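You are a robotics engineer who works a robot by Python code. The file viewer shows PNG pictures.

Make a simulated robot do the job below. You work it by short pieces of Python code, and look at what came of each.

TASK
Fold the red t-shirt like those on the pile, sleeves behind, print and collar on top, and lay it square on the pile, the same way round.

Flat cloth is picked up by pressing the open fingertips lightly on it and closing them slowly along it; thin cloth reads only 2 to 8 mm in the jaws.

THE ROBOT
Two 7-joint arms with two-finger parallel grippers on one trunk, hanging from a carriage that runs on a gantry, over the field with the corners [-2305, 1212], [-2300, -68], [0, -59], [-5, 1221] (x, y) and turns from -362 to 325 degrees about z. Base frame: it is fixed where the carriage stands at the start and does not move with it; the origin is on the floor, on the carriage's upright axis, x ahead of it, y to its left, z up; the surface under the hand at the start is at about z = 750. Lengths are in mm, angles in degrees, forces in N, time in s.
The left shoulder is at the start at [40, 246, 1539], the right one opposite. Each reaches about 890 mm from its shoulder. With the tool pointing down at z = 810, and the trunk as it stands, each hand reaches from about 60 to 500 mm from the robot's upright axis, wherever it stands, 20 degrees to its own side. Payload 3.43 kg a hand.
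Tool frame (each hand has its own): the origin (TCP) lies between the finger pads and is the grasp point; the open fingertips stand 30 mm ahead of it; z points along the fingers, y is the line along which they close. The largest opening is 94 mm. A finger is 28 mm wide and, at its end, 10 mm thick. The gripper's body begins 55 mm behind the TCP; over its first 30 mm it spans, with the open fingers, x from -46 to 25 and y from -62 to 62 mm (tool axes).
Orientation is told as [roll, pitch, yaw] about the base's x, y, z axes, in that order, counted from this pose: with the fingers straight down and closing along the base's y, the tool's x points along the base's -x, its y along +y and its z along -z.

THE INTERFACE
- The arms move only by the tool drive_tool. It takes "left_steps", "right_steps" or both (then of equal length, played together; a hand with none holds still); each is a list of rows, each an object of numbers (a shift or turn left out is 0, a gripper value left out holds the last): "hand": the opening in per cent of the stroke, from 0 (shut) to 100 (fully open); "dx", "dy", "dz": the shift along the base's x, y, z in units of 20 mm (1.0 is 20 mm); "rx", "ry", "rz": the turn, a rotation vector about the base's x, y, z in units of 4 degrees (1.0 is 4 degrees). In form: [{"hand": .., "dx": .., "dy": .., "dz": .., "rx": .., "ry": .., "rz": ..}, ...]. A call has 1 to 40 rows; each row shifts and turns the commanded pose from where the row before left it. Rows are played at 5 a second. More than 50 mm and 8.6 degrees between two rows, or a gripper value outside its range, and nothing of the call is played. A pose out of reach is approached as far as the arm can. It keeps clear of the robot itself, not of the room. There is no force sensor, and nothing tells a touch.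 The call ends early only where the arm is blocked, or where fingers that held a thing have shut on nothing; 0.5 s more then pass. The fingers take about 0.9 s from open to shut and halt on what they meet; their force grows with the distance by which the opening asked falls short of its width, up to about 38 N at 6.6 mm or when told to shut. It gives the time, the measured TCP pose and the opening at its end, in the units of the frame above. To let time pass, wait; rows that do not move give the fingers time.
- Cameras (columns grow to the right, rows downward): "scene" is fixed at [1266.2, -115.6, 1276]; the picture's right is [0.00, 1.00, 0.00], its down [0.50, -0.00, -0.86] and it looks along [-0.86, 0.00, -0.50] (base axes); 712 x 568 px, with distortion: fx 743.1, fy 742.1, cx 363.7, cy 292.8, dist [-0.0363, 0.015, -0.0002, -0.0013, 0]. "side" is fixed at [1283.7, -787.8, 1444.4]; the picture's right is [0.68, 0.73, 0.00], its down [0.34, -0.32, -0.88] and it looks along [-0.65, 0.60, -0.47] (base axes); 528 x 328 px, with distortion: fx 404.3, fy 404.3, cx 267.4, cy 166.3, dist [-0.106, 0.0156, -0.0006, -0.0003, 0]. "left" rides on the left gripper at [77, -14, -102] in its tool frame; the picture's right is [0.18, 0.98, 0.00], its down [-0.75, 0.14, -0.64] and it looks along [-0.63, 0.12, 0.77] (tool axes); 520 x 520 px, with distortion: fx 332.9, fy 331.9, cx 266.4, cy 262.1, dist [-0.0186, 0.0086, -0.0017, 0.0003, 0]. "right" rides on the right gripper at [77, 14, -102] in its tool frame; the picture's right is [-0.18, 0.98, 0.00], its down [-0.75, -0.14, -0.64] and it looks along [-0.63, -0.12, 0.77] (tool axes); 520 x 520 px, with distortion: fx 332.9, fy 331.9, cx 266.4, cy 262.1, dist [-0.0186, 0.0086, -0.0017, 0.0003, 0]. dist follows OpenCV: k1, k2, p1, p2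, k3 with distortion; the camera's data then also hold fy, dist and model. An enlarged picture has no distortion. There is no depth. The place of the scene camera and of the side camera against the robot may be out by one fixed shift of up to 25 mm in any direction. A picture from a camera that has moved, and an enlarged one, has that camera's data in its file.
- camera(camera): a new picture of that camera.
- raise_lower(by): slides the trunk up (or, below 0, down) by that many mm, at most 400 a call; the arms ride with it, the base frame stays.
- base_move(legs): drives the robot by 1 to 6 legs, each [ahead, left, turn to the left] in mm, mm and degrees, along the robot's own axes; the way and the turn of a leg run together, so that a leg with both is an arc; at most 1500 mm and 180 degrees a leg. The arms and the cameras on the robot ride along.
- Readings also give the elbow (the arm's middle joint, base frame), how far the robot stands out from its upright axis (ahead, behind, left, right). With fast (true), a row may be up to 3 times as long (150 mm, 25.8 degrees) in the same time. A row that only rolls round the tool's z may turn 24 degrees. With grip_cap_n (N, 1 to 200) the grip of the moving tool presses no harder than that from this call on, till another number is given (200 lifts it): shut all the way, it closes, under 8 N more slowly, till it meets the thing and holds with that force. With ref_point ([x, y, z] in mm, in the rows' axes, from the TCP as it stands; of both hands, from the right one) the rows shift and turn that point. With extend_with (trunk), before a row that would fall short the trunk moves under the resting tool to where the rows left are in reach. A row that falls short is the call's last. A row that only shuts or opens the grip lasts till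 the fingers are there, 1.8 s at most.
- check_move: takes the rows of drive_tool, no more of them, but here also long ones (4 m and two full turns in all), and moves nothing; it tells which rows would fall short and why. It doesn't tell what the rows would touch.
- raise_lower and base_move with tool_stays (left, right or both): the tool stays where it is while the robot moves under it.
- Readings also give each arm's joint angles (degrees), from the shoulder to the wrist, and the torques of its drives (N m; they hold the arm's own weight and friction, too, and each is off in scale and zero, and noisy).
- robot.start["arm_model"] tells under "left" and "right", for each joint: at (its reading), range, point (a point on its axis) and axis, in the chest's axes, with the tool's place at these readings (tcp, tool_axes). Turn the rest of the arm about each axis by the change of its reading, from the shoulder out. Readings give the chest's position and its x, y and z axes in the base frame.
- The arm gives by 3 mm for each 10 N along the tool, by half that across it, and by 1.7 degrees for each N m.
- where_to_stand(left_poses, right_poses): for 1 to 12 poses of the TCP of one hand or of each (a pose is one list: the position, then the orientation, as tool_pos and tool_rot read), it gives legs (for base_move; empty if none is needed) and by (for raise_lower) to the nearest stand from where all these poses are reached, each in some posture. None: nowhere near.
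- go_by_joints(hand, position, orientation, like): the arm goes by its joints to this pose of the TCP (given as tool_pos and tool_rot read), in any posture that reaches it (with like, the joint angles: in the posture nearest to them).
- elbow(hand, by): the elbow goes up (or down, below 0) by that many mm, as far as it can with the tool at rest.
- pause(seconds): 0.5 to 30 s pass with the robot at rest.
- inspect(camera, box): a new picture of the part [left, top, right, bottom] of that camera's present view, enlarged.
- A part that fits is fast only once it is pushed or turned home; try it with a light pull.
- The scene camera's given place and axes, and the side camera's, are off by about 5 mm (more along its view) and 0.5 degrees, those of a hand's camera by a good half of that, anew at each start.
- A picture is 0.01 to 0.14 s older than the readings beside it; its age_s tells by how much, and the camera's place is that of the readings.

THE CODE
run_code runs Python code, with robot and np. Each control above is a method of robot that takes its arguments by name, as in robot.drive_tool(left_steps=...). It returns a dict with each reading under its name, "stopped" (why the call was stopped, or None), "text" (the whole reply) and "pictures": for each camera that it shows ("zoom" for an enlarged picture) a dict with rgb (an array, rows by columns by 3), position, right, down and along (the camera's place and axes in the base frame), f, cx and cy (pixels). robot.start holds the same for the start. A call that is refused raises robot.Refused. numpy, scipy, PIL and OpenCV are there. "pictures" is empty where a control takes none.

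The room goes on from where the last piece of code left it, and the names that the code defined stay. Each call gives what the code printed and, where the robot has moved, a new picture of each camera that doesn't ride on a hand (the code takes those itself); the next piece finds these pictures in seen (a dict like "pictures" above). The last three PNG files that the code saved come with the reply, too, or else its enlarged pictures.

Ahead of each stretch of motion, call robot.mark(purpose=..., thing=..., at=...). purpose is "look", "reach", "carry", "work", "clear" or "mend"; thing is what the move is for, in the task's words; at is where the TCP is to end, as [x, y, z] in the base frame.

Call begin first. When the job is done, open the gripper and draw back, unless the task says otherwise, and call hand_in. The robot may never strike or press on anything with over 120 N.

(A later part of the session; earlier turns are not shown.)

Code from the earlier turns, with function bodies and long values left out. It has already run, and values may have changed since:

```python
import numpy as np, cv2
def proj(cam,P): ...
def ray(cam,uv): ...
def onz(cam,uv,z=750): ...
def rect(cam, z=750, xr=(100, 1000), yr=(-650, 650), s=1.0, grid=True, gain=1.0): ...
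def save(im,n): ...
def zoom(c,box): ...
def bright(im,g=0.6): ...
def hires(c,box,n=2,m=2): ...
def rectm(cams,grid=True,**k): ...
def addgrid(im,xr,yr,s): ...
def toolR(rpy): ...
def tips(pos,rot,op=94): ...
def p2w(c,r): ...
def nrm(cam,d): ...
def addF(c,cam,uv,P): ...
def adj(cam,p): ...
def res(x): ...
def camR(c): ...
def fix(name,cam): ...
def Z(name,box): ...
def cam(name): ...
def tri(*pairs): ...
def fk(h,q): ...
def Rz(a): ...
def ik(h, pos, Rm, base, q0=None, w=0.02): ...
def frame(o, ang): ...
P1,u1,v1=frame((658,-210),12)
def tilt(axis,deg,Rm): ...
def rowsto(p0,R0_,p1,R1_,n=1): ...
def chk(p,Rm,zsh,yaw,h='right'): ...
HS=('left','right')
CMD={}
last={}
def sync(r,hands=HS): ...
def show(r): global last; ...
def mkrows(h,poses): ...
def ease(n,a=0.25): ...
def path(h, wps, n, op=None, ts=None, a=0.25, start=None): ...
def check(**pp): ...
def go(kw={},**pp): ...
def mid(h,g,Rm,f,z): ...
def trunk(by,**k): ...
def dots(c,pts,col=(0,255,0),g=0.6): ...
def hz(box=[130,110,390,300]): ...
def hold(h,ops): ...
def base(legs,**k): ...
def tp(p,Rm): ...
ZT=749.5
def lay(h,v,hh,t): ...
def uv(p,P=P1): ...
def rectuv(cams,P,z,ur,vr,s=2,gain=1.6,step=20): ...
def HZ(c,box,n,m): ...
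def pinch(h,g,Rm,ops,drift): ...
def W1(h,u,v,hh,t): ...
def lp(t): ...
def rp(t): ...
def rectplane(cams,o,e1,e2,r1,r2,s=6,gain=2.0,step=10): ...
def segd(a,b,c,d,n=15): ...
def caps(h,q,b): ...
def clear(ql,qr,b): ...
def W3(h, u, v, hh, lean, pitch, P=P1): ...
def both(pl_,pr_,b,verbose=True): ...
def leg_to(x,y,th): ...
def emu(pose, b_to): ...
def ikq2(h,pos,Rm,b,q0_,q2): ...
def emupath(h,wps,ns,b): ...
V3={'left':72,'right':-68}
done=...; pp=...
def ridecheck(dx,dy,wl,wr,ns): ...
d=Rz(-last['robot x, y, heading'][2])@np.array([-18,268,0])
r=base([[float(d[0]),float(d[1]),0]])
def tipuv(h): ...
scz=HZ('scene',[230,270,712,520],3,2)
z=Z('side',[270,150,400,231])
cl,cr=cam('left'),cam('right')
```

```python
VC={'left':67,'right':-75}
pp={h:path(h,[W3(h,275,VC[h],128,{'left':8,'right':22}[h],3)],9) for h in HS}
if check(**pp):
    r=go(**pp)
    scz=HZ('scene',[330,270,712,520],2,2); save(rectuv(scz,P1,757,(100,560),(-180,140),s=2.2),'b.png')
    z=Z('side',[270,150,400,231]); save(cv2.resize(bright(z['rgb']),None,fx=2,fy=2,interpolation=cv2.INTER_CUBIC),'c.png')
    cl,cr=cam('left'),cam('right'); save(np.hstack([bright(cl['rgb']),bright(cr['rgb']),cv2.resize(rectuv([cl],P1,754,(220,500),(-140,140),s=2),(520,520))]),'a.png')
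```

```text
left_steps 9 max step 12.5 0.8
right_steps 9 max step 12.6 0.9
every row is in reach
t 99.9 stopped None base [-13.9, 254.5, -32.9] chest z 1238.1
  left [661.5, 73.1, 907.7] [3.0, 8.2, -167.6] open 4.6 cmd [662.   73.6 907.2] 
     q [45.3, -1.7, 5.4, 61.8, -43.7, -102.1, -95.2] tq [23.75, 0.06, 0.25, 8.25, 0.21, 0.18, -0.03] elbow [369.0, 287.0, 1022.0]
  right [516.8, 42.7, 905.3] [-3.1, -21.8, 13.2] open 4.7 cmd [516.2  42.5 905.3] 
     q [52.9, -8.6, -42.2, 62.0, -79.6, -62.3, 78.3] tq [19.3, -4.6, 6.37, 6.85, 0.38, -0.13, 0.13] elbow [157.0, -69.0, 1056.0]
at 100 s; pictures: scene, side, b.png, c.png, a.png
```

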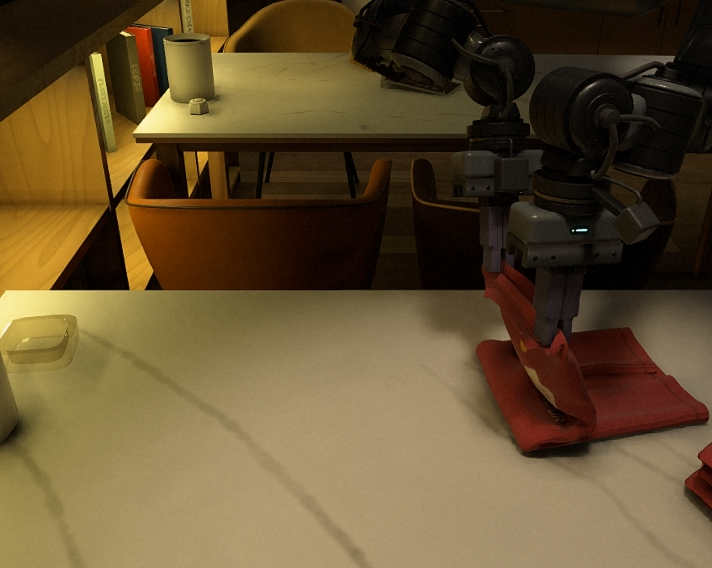

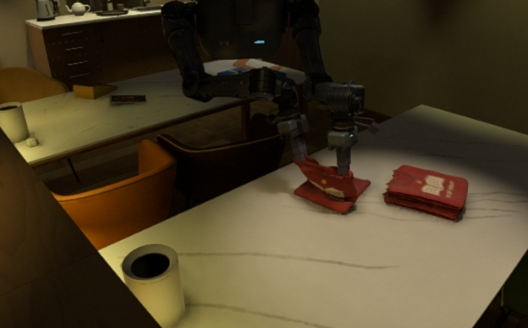

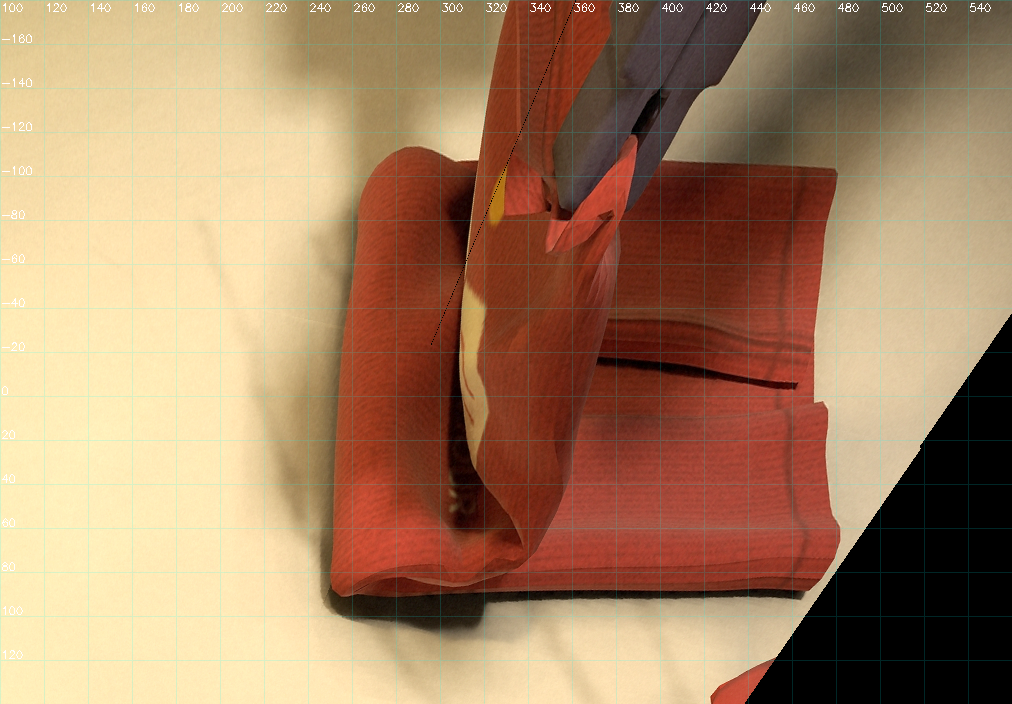

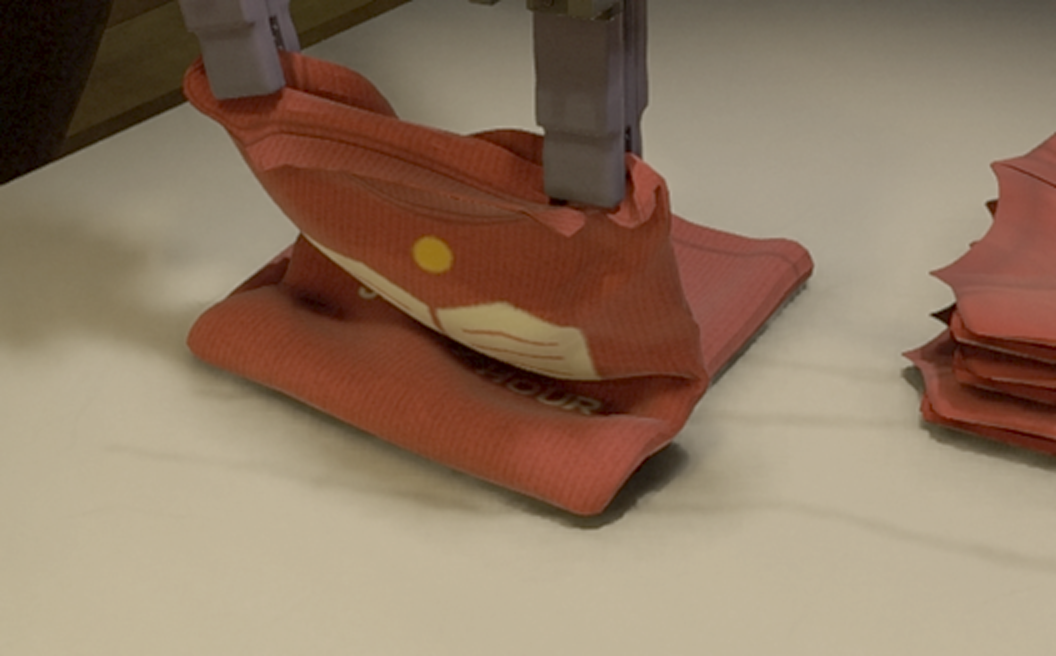

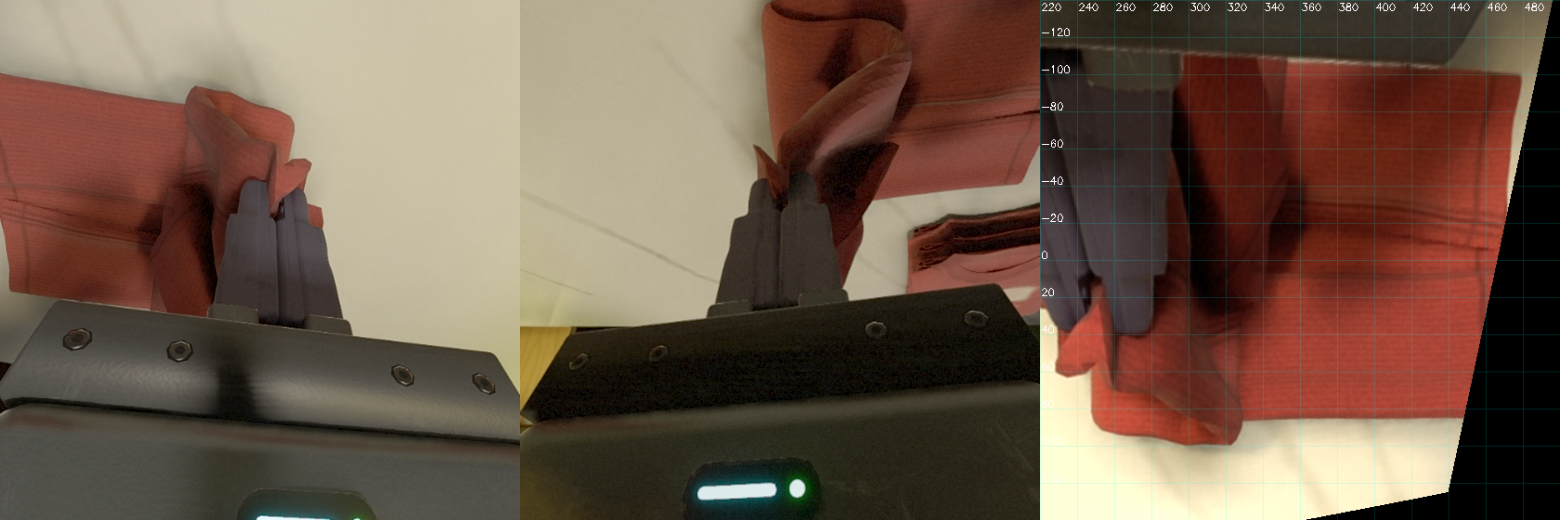

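```python
done=False
for ll,lr in ((10,22),(14,24),(16,28)):
    LN2={'left':ll,'right':lr}
    pp={h:path(h,[W3(h,268,VC[h],175,LN2[h],0),W3(h,238,VC[h],205,LN2[h],0)],10,ts=[0.55,1]) for h in HS}
    print(ll,lr)
    if check(**pp): done=True; break
if done:
    robot.mark(purpose='mend',thing='red t-shirt, half fold',at=[float(v) for v in pp['right'][-1][0]])
    r=go(**pp)
    scz=HZ('scene',[330,270,712,520],2,2); save(rectuv(scz,P1,757,(100,560),(-180,140),s=2.2),'b.png')
    z=Z('side',[260,135,400,222]); save(cv2.resize(bright(z['rgb']),None,fx=2,fy=2,interpolation=cv2.INTER_CUBIC),'c.png')
    cl,cr=cam('left'),cam('right'); save(np.hstack([bright(cl['rgb']),bright(cr['rgb']),cv2.resize(rectuv([cl],P1,754,(220,500),(-140,140),s=2),(520,520))]),'a.png')
```

```text
10 22
left_steps 10 max step 12.1 0.8
right_steps 10 max step 12.1 0.7
every row is in reach
t 102.4 stopped None base [-13.9, 254.5, -32.9] chest z 1238.5
  left [668.8, 35.0, 984.7] [0.2, 10.0, -168.1] open 4.6 cmd [669.   35.6 984. ] 
     q [56.0, -4.1, 2.5, 54.9, -40.5, -107.9, -95.0] tq [24.71, -1.41, 0.47, 8.82, 0.05, -0.04, -0.03] elbow [390.0, 255.0, 1075.0]
  right [524.4, 4.2, 982.0] [0.0, -22.1, 11.9] open 4.7 cmd [524.2   4.9 982.3] 
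     q [74.5, 0.4, -63.7, 63.5, -82.4, -30.3, 96.8] tq [20.98, -0.72, 9.64, 3.54, 0.38, -0.1, 0.14] elbow [176.0, -135.0, 1161.0]
at 103 s; pictures: scene, side, b.png, c.png, a.png
```

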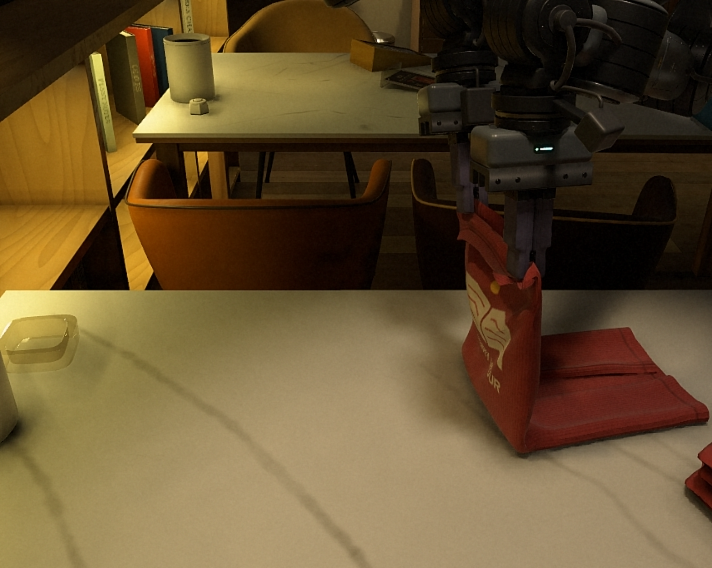

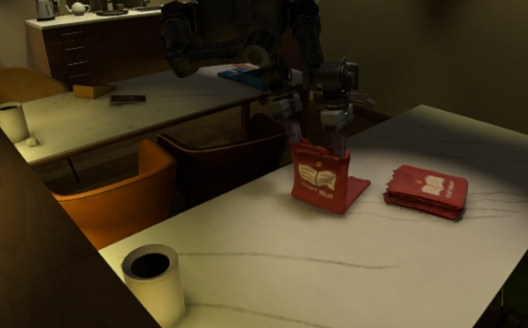

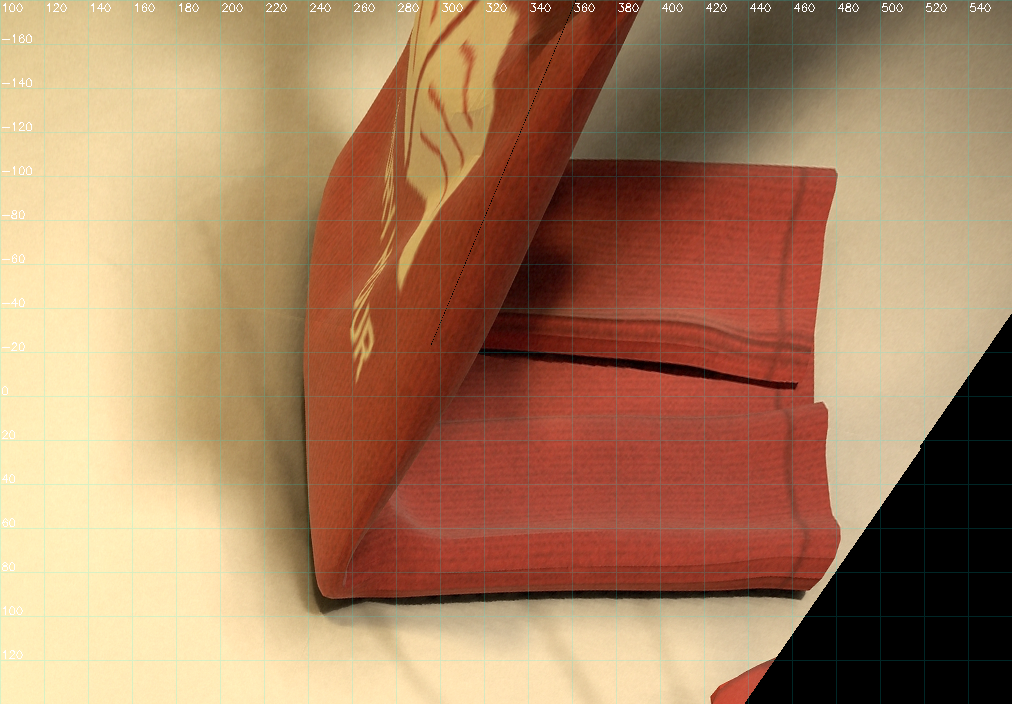

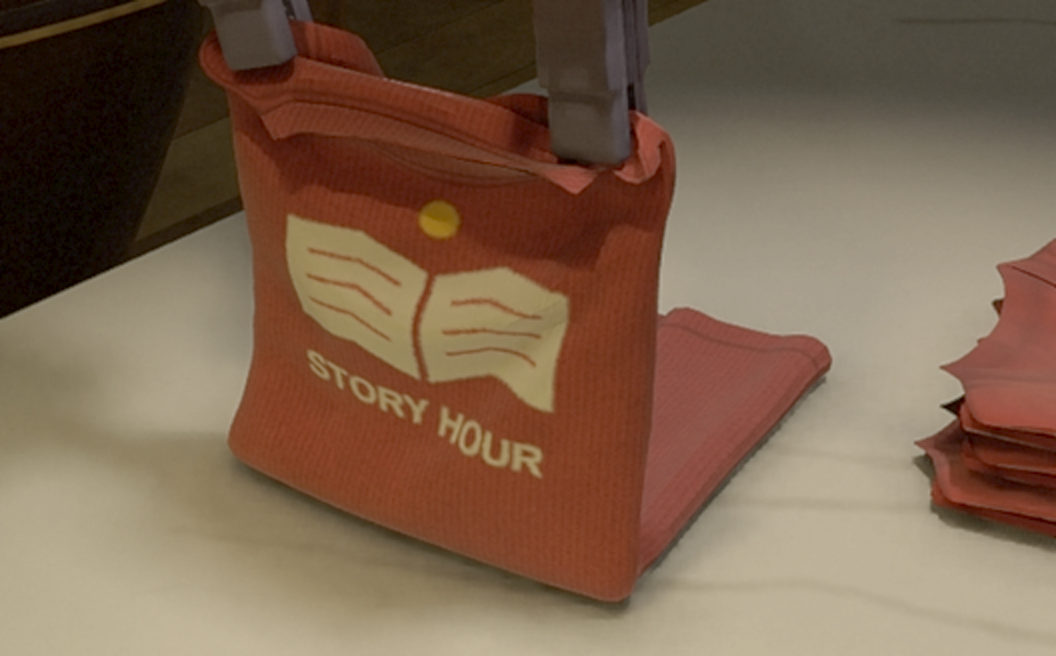

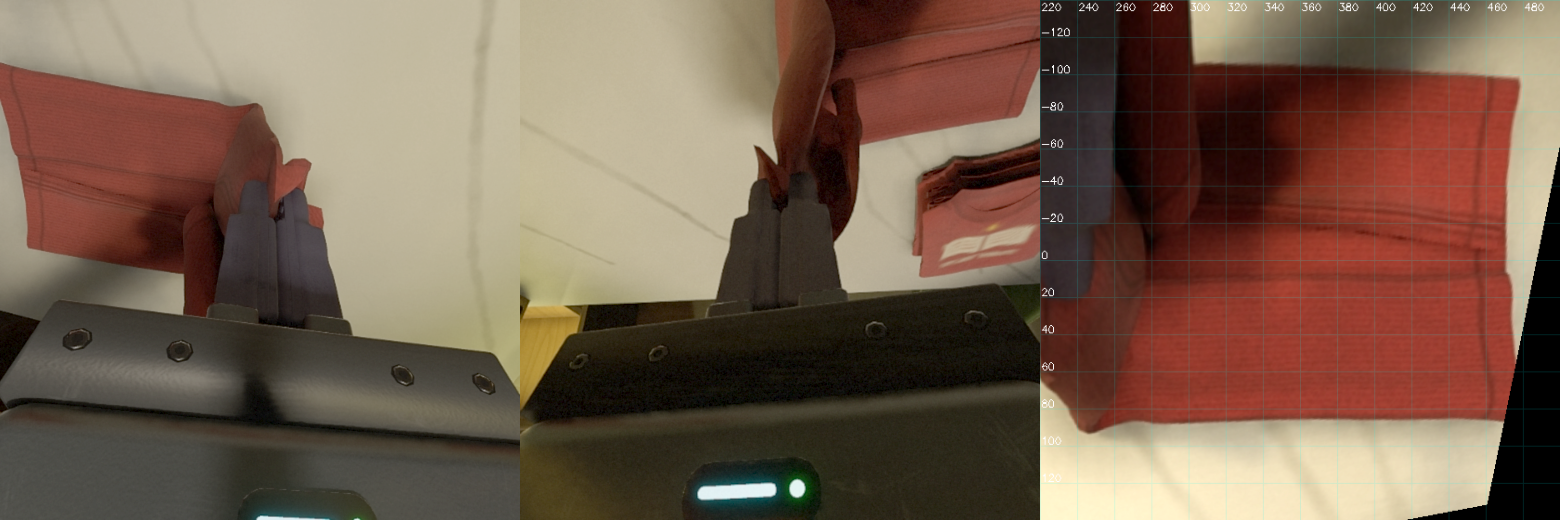

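```python
done=False
for pit,lr in ((15,20),(10,22),(5,22)):
    LN2={'left':6,'right':lr}
    pp={h:path(h,[W3(h,298,VC[h],146,LN2[h]+2,pit*0.3),W3(h,368,VC[h],80,LN2[h],pit*0.7),W3(h,428,VC[h],{'left':27,'right':30}[h],LN2[h]-1,pit)],16) for h in HS}
    print(pit,lr)
    if check(**pp): done=True; break
def look3(ur=(200,540)):
    global cl,cr,scz
    scz=HZ('scene',[400,290,712,500],2,2); save(rectuv(scz,P1,765,ur,(-150,130),s=3),'b.png')
    z=Z('side',[280,155,400,230]); save(cv2.resize(bright(z['rgb']),None,fx=2,fy=2,interpolation=cv2.INTER_CUBIC),'c.png')
    cl,cr=cam('left'),cam('right'); save(np.hstack([cv2.resize(bright(c['rgb'][:360]),None,fx=1.6,fy=1.6,interpolation=cv2.INTER_CUBIC) for c in (cl,cr)]),'a.png')
if done:
    robot.mark(purpose='work',thing='red t-shirt, fold in half',at=[float(v) for v in pp['right'][-1][0]])
    r=go(**pp); look3()
```

```text
15 20
left_steps 16 max step 20.5 1.3
right_steps 16 max step 20.3 1.3
every row is in reach
t 106.7 stopped None base [-13.9, 254.5, -32.9] chest z 1238.1
  left [629.8, 229.1, 806.2] [15.0, 4.9, -166.7] open 4.5 cmd [630.4 229.6 805.4] 
     q [23.7, -5.4, 34.7, 84.1, -56.7, -94.9, -110.3] tq [16.54, 3.41, -2.28, 8.07, 0.1, 0.25, 0.03] elbow [279.1, 338.0, 938.0]
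  right [485.0, 198.2, 806.8] [-15.8, -18.3, 17.2] open 4.6 cmd [484.6 198.2 806.9] 
     q [58.5, -23.5, -84.5, 49.6, -64.9, -53.4, 98.9] tq [15.48, -6.99, 7.39, 4.26, 0.29, -0.22, 0.11] elbow [188.0, 22.0, 1085.0]
at 107 s; pictures: scene, side, b.png, c.png, a.png
```

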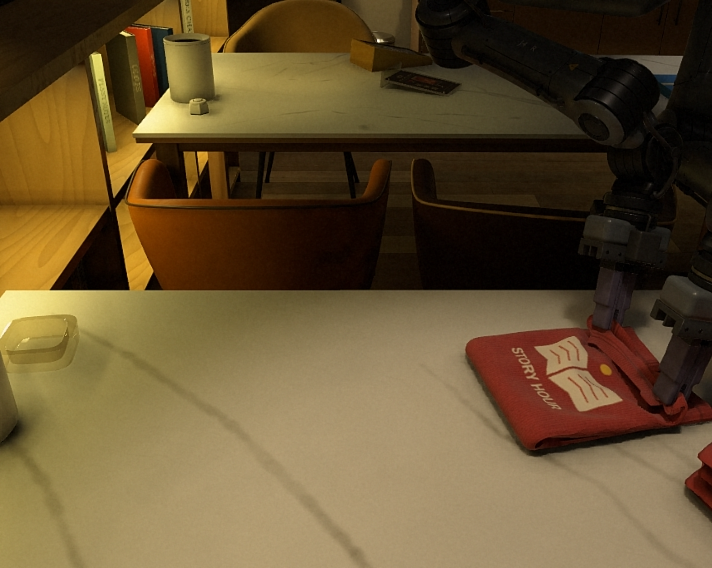

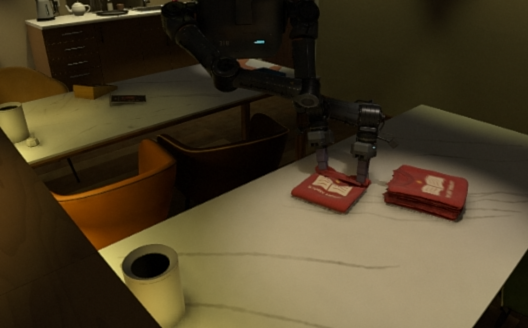

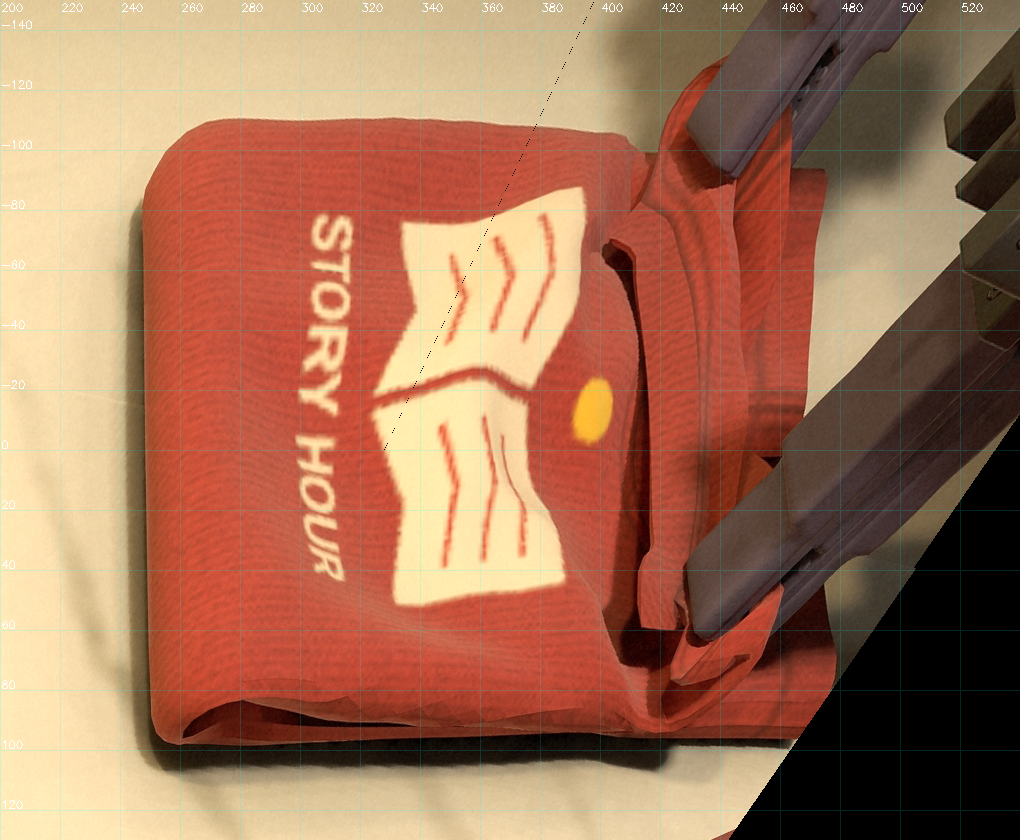

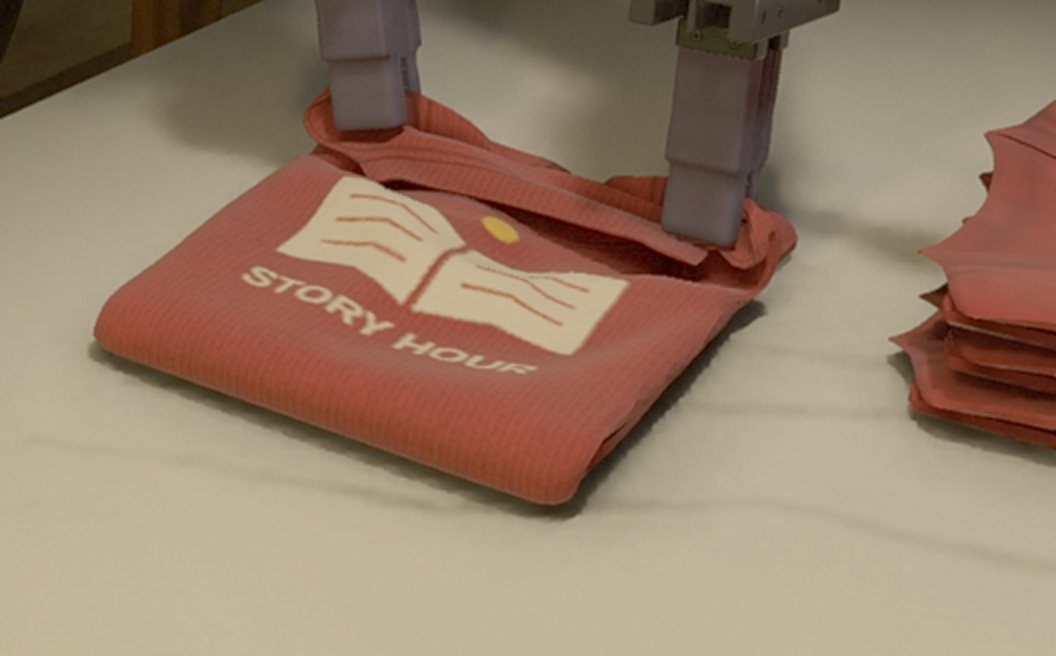

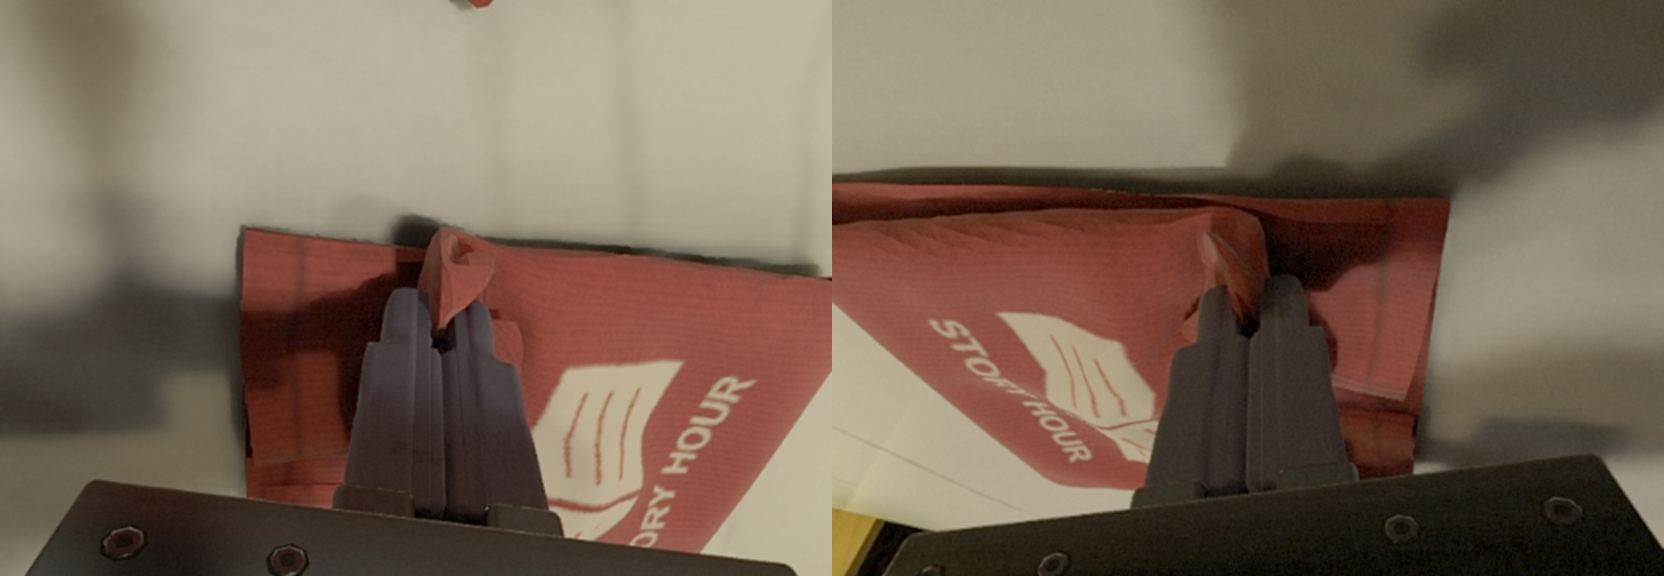

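```python
HH={'left':27,'right':30}; LN2={'left':5,'right':19}
pp={h:[W3(h,429,VC[h],HH[h]+2,LN2[h],12)+(64,),W3(h,429,VC[h],HH[h]+5,LN2[h],7)+(64,),W3(h,428,VC[h],HH[h]+6,LN2[h],2)+(64,),W3(h,427,VC[h],HH[h]+6,LN2[h],-2)+(64,)] for h in HS}
if check(**pp):
    r=go(**pp); look3()
```

```text
left_steps 4 max step 4.3 5.0
right_steps 4 max step 4.2 5.0
every row is in reach
t 108.2 stopped None base [-13.9, 254.5, -32.9] chest z 1238.0
  left [632.4, 219.7, 812.5] [-2.0, 5.1, -168.2] open 64.3 cmd [632.4 220.  812.4] 
     q [27.2, 1.2, 18.8, 76.6, -51.8, -104.7, -102.2] tq [18.22, 2.61, -0.69, 8.15, 0.15, 0.05, 0.01] elbow [314.0, 352.0, 951.0]
  right [486.8, 189.3, 813.9] [2.2, -19.1, 11.3] open 63.9 cmd [486.5 189.1 813.8] 
     q [57.1, -15.4, -76.0, 55.8, -64.3, -41.4, 95.8] tq [16.83, -6.59, 7.9, 4.86, 0.57, -0.05, 0.08] elbow [177.0, -24.0, 1071.0]
at 108 s; pictures: scene, side, b.png, c.png, a.png
```

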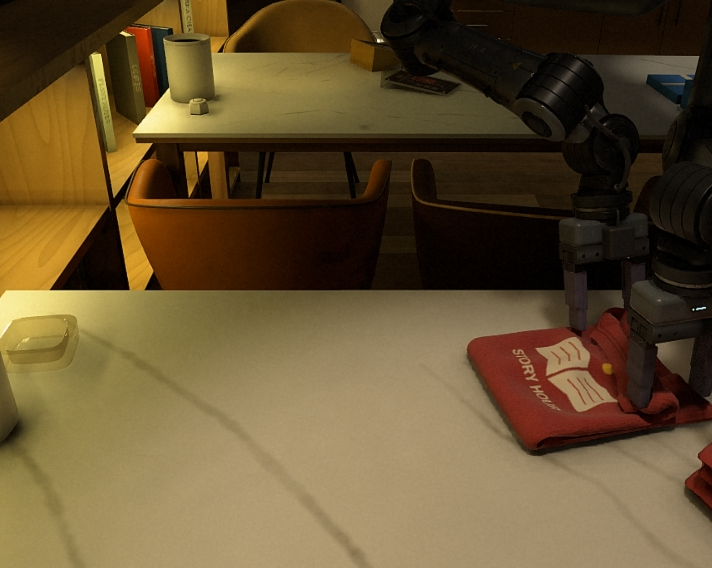

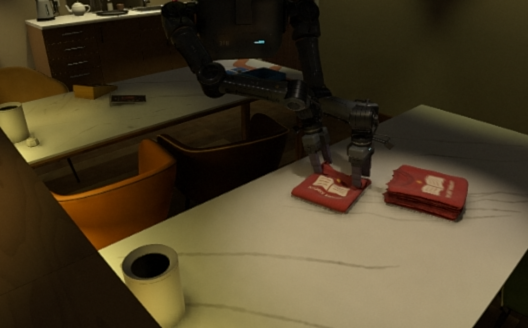

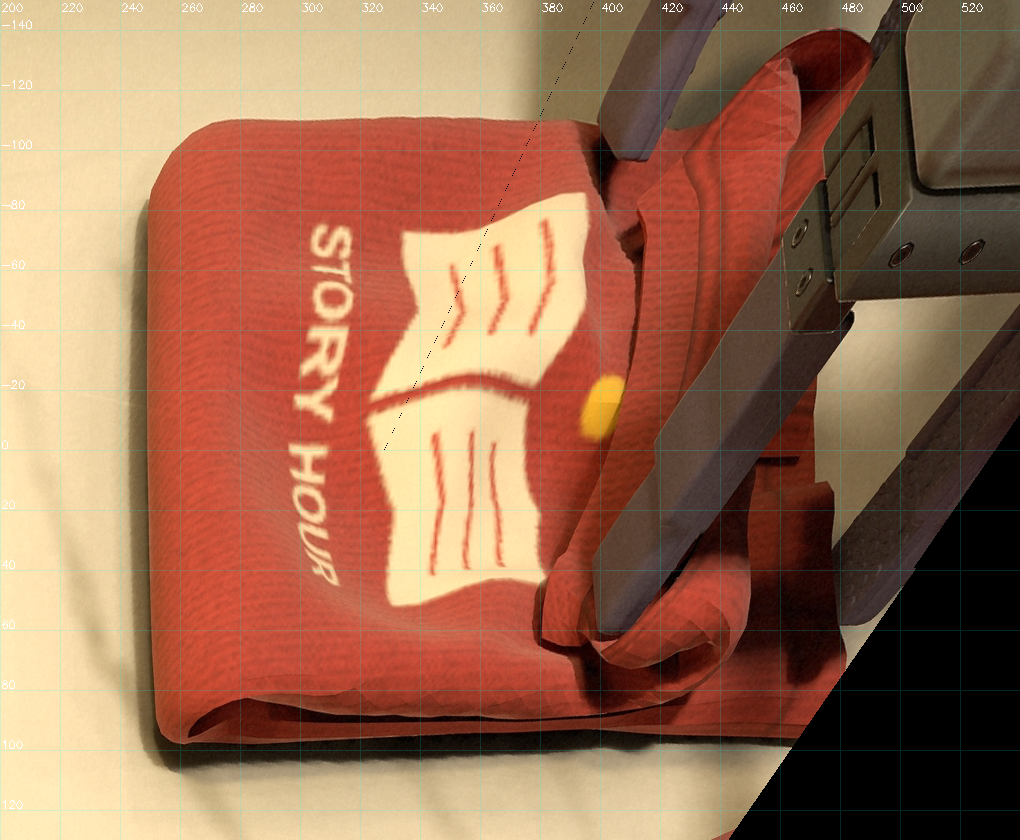

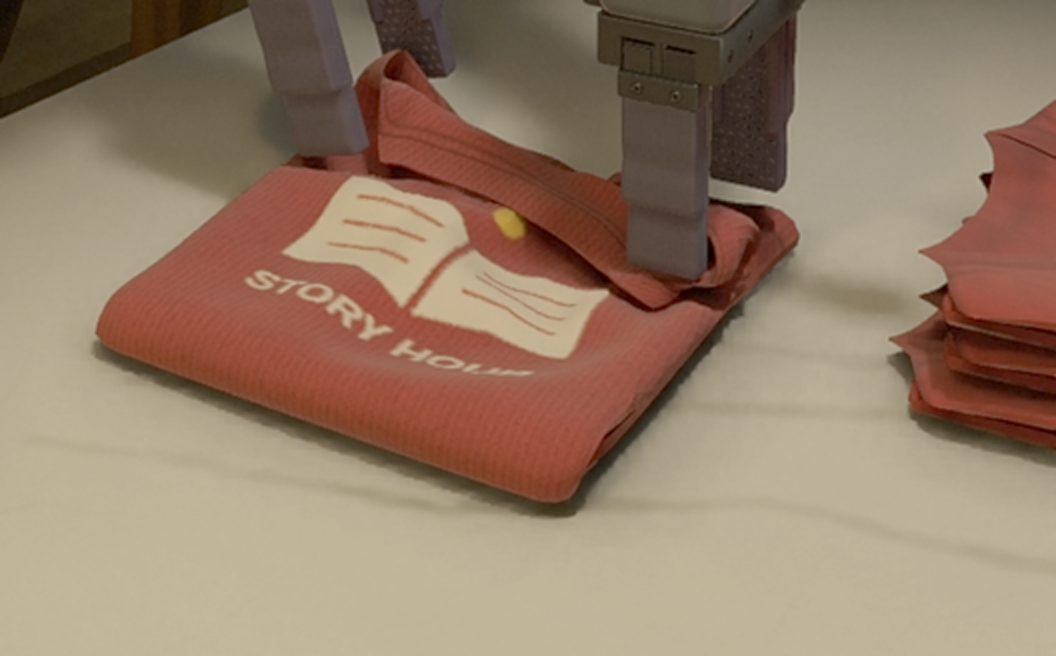

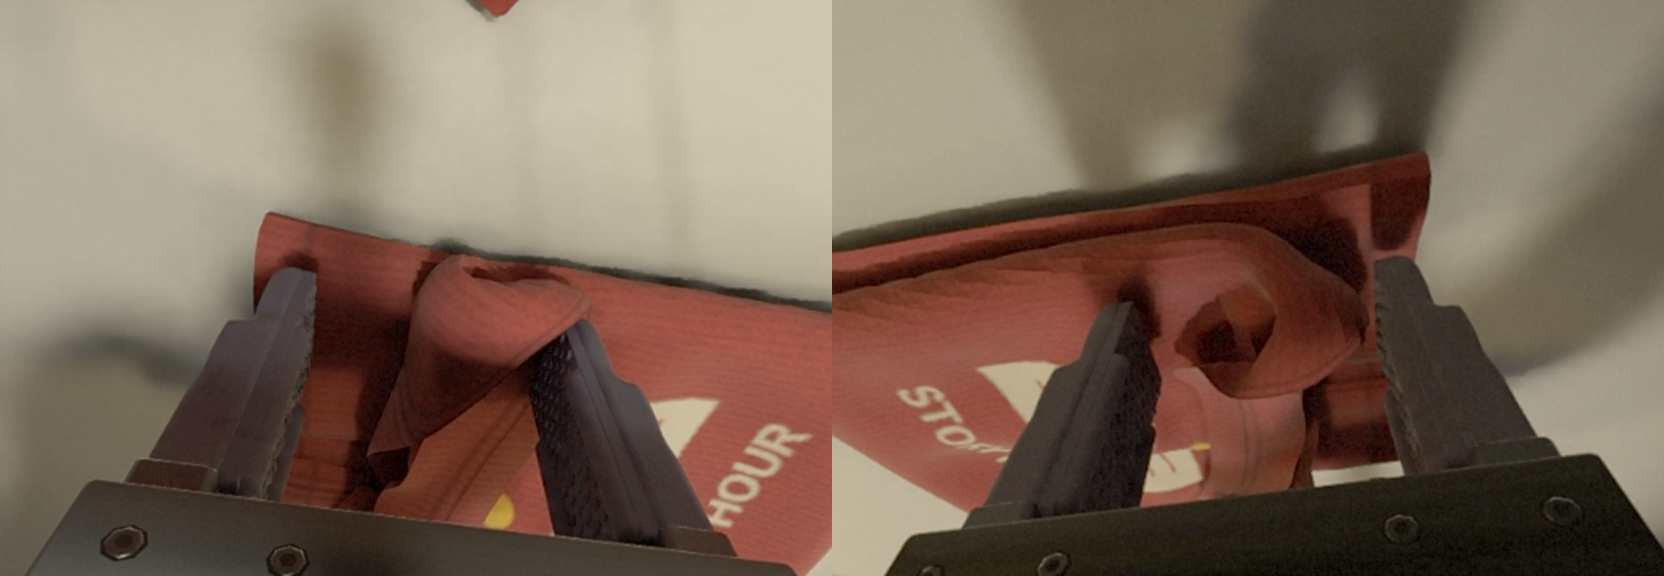

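```python
def brush(h,padu,hf,lean,pit,v,op=64):
    # pose from the trailing (-u) finger's place
    hc=hf+op/2*np.sin(np.radians(-pit))+1.5*min(1,-pit/12)+13*np.sin(np.radians(abs(lean)))
    return W3(h,padu+op/2*np.cos(np.radians(pit)),v,hc,lean,pit)
done=False
for lr in (13,16,19):
    pp={'left':path('left',[brush('left',402,26,4,-8,67),brush('left',430,22,3,-13,67),brush('left',486,17,3,-14,67),brush('left',498,32,3,-12,67)],18,ts=[0.13,0.35,0.85,1],a=0.1),
        'right':path('right',[brush('right',396,22,17,-8,-71),brush('right',430,20,lr,-13,-68),brush('right',486,16,lr,-14,-68),brush('right',498,32,lr,-12,-68)],18,ts=[0.13,0.35,0.85,1],a=0.1)}
    if check(**pp): done=True; break
if done:
    robot.mark(purpose='work',thing='red t-shirt, smooth the collar',at=[float(v) for v in pp['right'][-1][0]])
    r=go(**pp); look3()
```

```text
left_steps 18 max step 8.1 2.6
right_steps 18 max step 11.0 2.7
right hand would fall short: row 9, 11, 13, 15, 18 (row 9: joint 2 at its end (1 is at the shoulder); short by 8.0 mm and 0.0 degrees; no clear posture reaches the last pose from here; it does with the tool turned by [25.0, -17.0, 0.0] degrees about the base axes; with extend_with the robot looks for a place from which the rows are in reach)
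left_steps 18 max step 8.1 2.6
right_steps 18 max step 10.9 2.7
right hand would fall short: row 15, 16 (row 15: joint 2 at its end (1 is at the shoulder); short by 6.0 mm and 0.0 degrees; no clear posture reaches the last pose from here; it does with the tool turned by [29.0, 4.0, 8.0] degrees about the base axes; with extend_with the robot looks for a place from which the rows are in reach)
left_steps 18 max step 8.1 2.6
right_steps 18 max step 10.9 2.6
every row is in reach
t 112.5 stopped None base [-13.9, 254.5, -32.9] chest z 1237.8
  left [613.2, 315.5, 820.0] [-12.1, 3.2, -168.8] open 64.3 cmd [613.2 315.2 819.6] 
     q [20.5, 3.3, 22.6, 86.8, -44.2, -115.2, -116.1] tq [16.28, 4.22, -0.36, 8.36, 0.06, -0.23, 0.06] elbow [292.0, 384.0, 932.0]
  right [473.3, 285.5, 821.3] [12.6, -18.7, 8.1] open 63.9 cmd [473.1 285.8 821.6] 
     q [54.5, -23.0, -75.9, 51.6, -61.4, -36.9, 98.7] tq [15.17, -9.21, 8.0, 5.34, 0.6, 0.2, 0.04] elbow [181.0, 23.0, 1070.0]
at 112 s; pictures: scene, side, b.png, c.png, a.png
```

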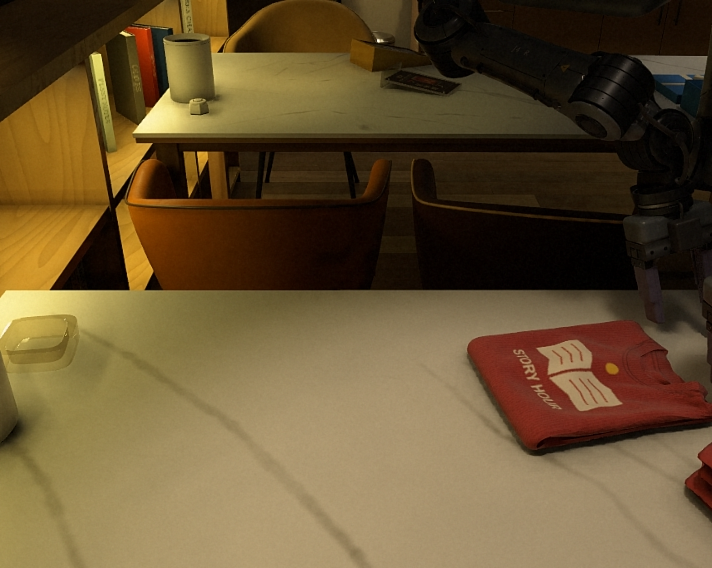

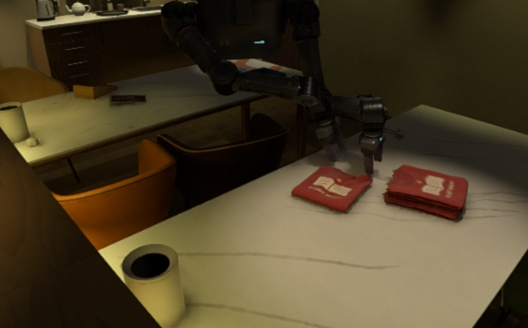

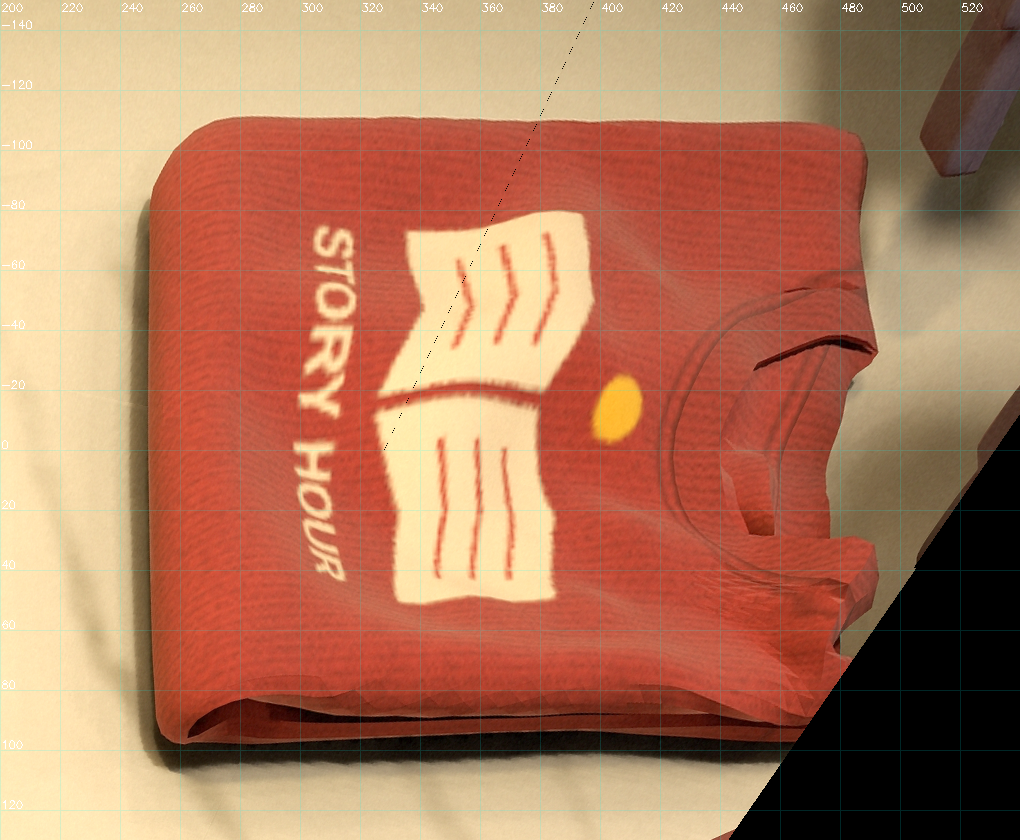

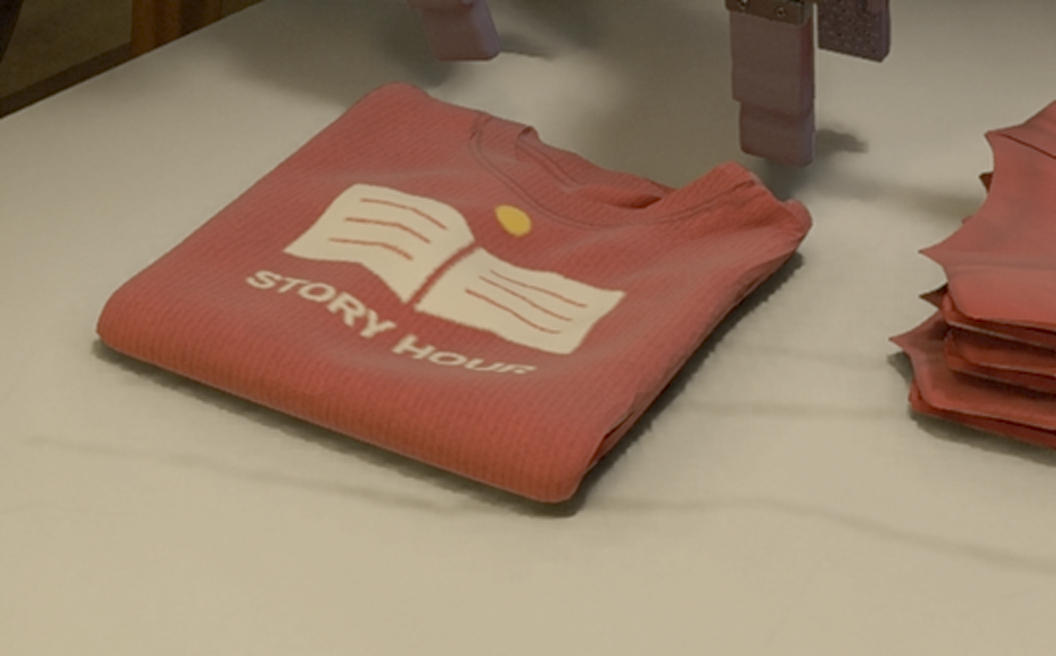

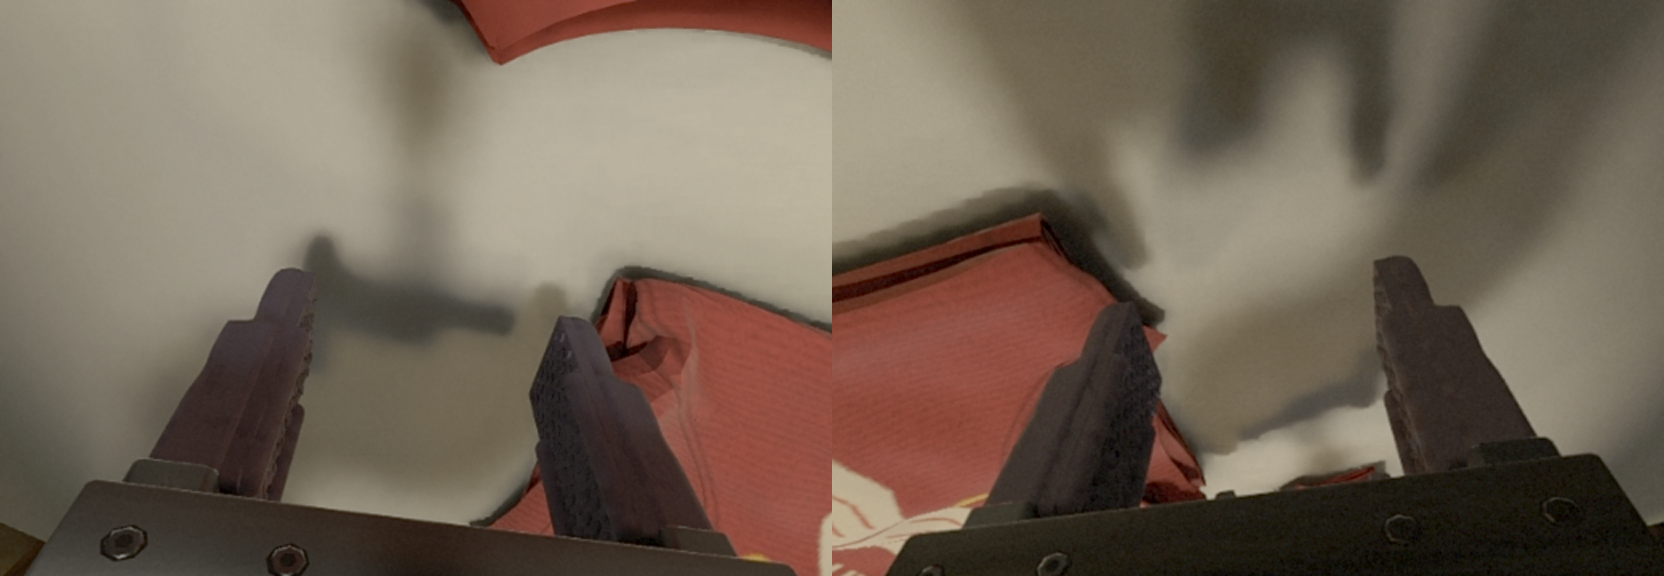

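```python
za1=Z('scene',[600,305,712,435]); zs1=Z('side',[330,160,380,191]); zl1=Z('left',[310,150,520,360]); zr1=Z('right',[30,110,260,340])
save(bright(za1['rgb']),'a.png'); save(cv2.resize(bright(zs1['rgb']),None,fx=2,fy=2,interpolation=cv2.INTER_CUBIC),'b.png'); save(cv2.resize(bright(np.hstack([zl1['rgb'],zr1['rgb']]),0.55),None,fx=1.5,fy=1.5,interpolation=cv2.INTER_CUBIC),'c.png')
```

```text
at 112 s; pictures: a.png, b.png, c.png
```

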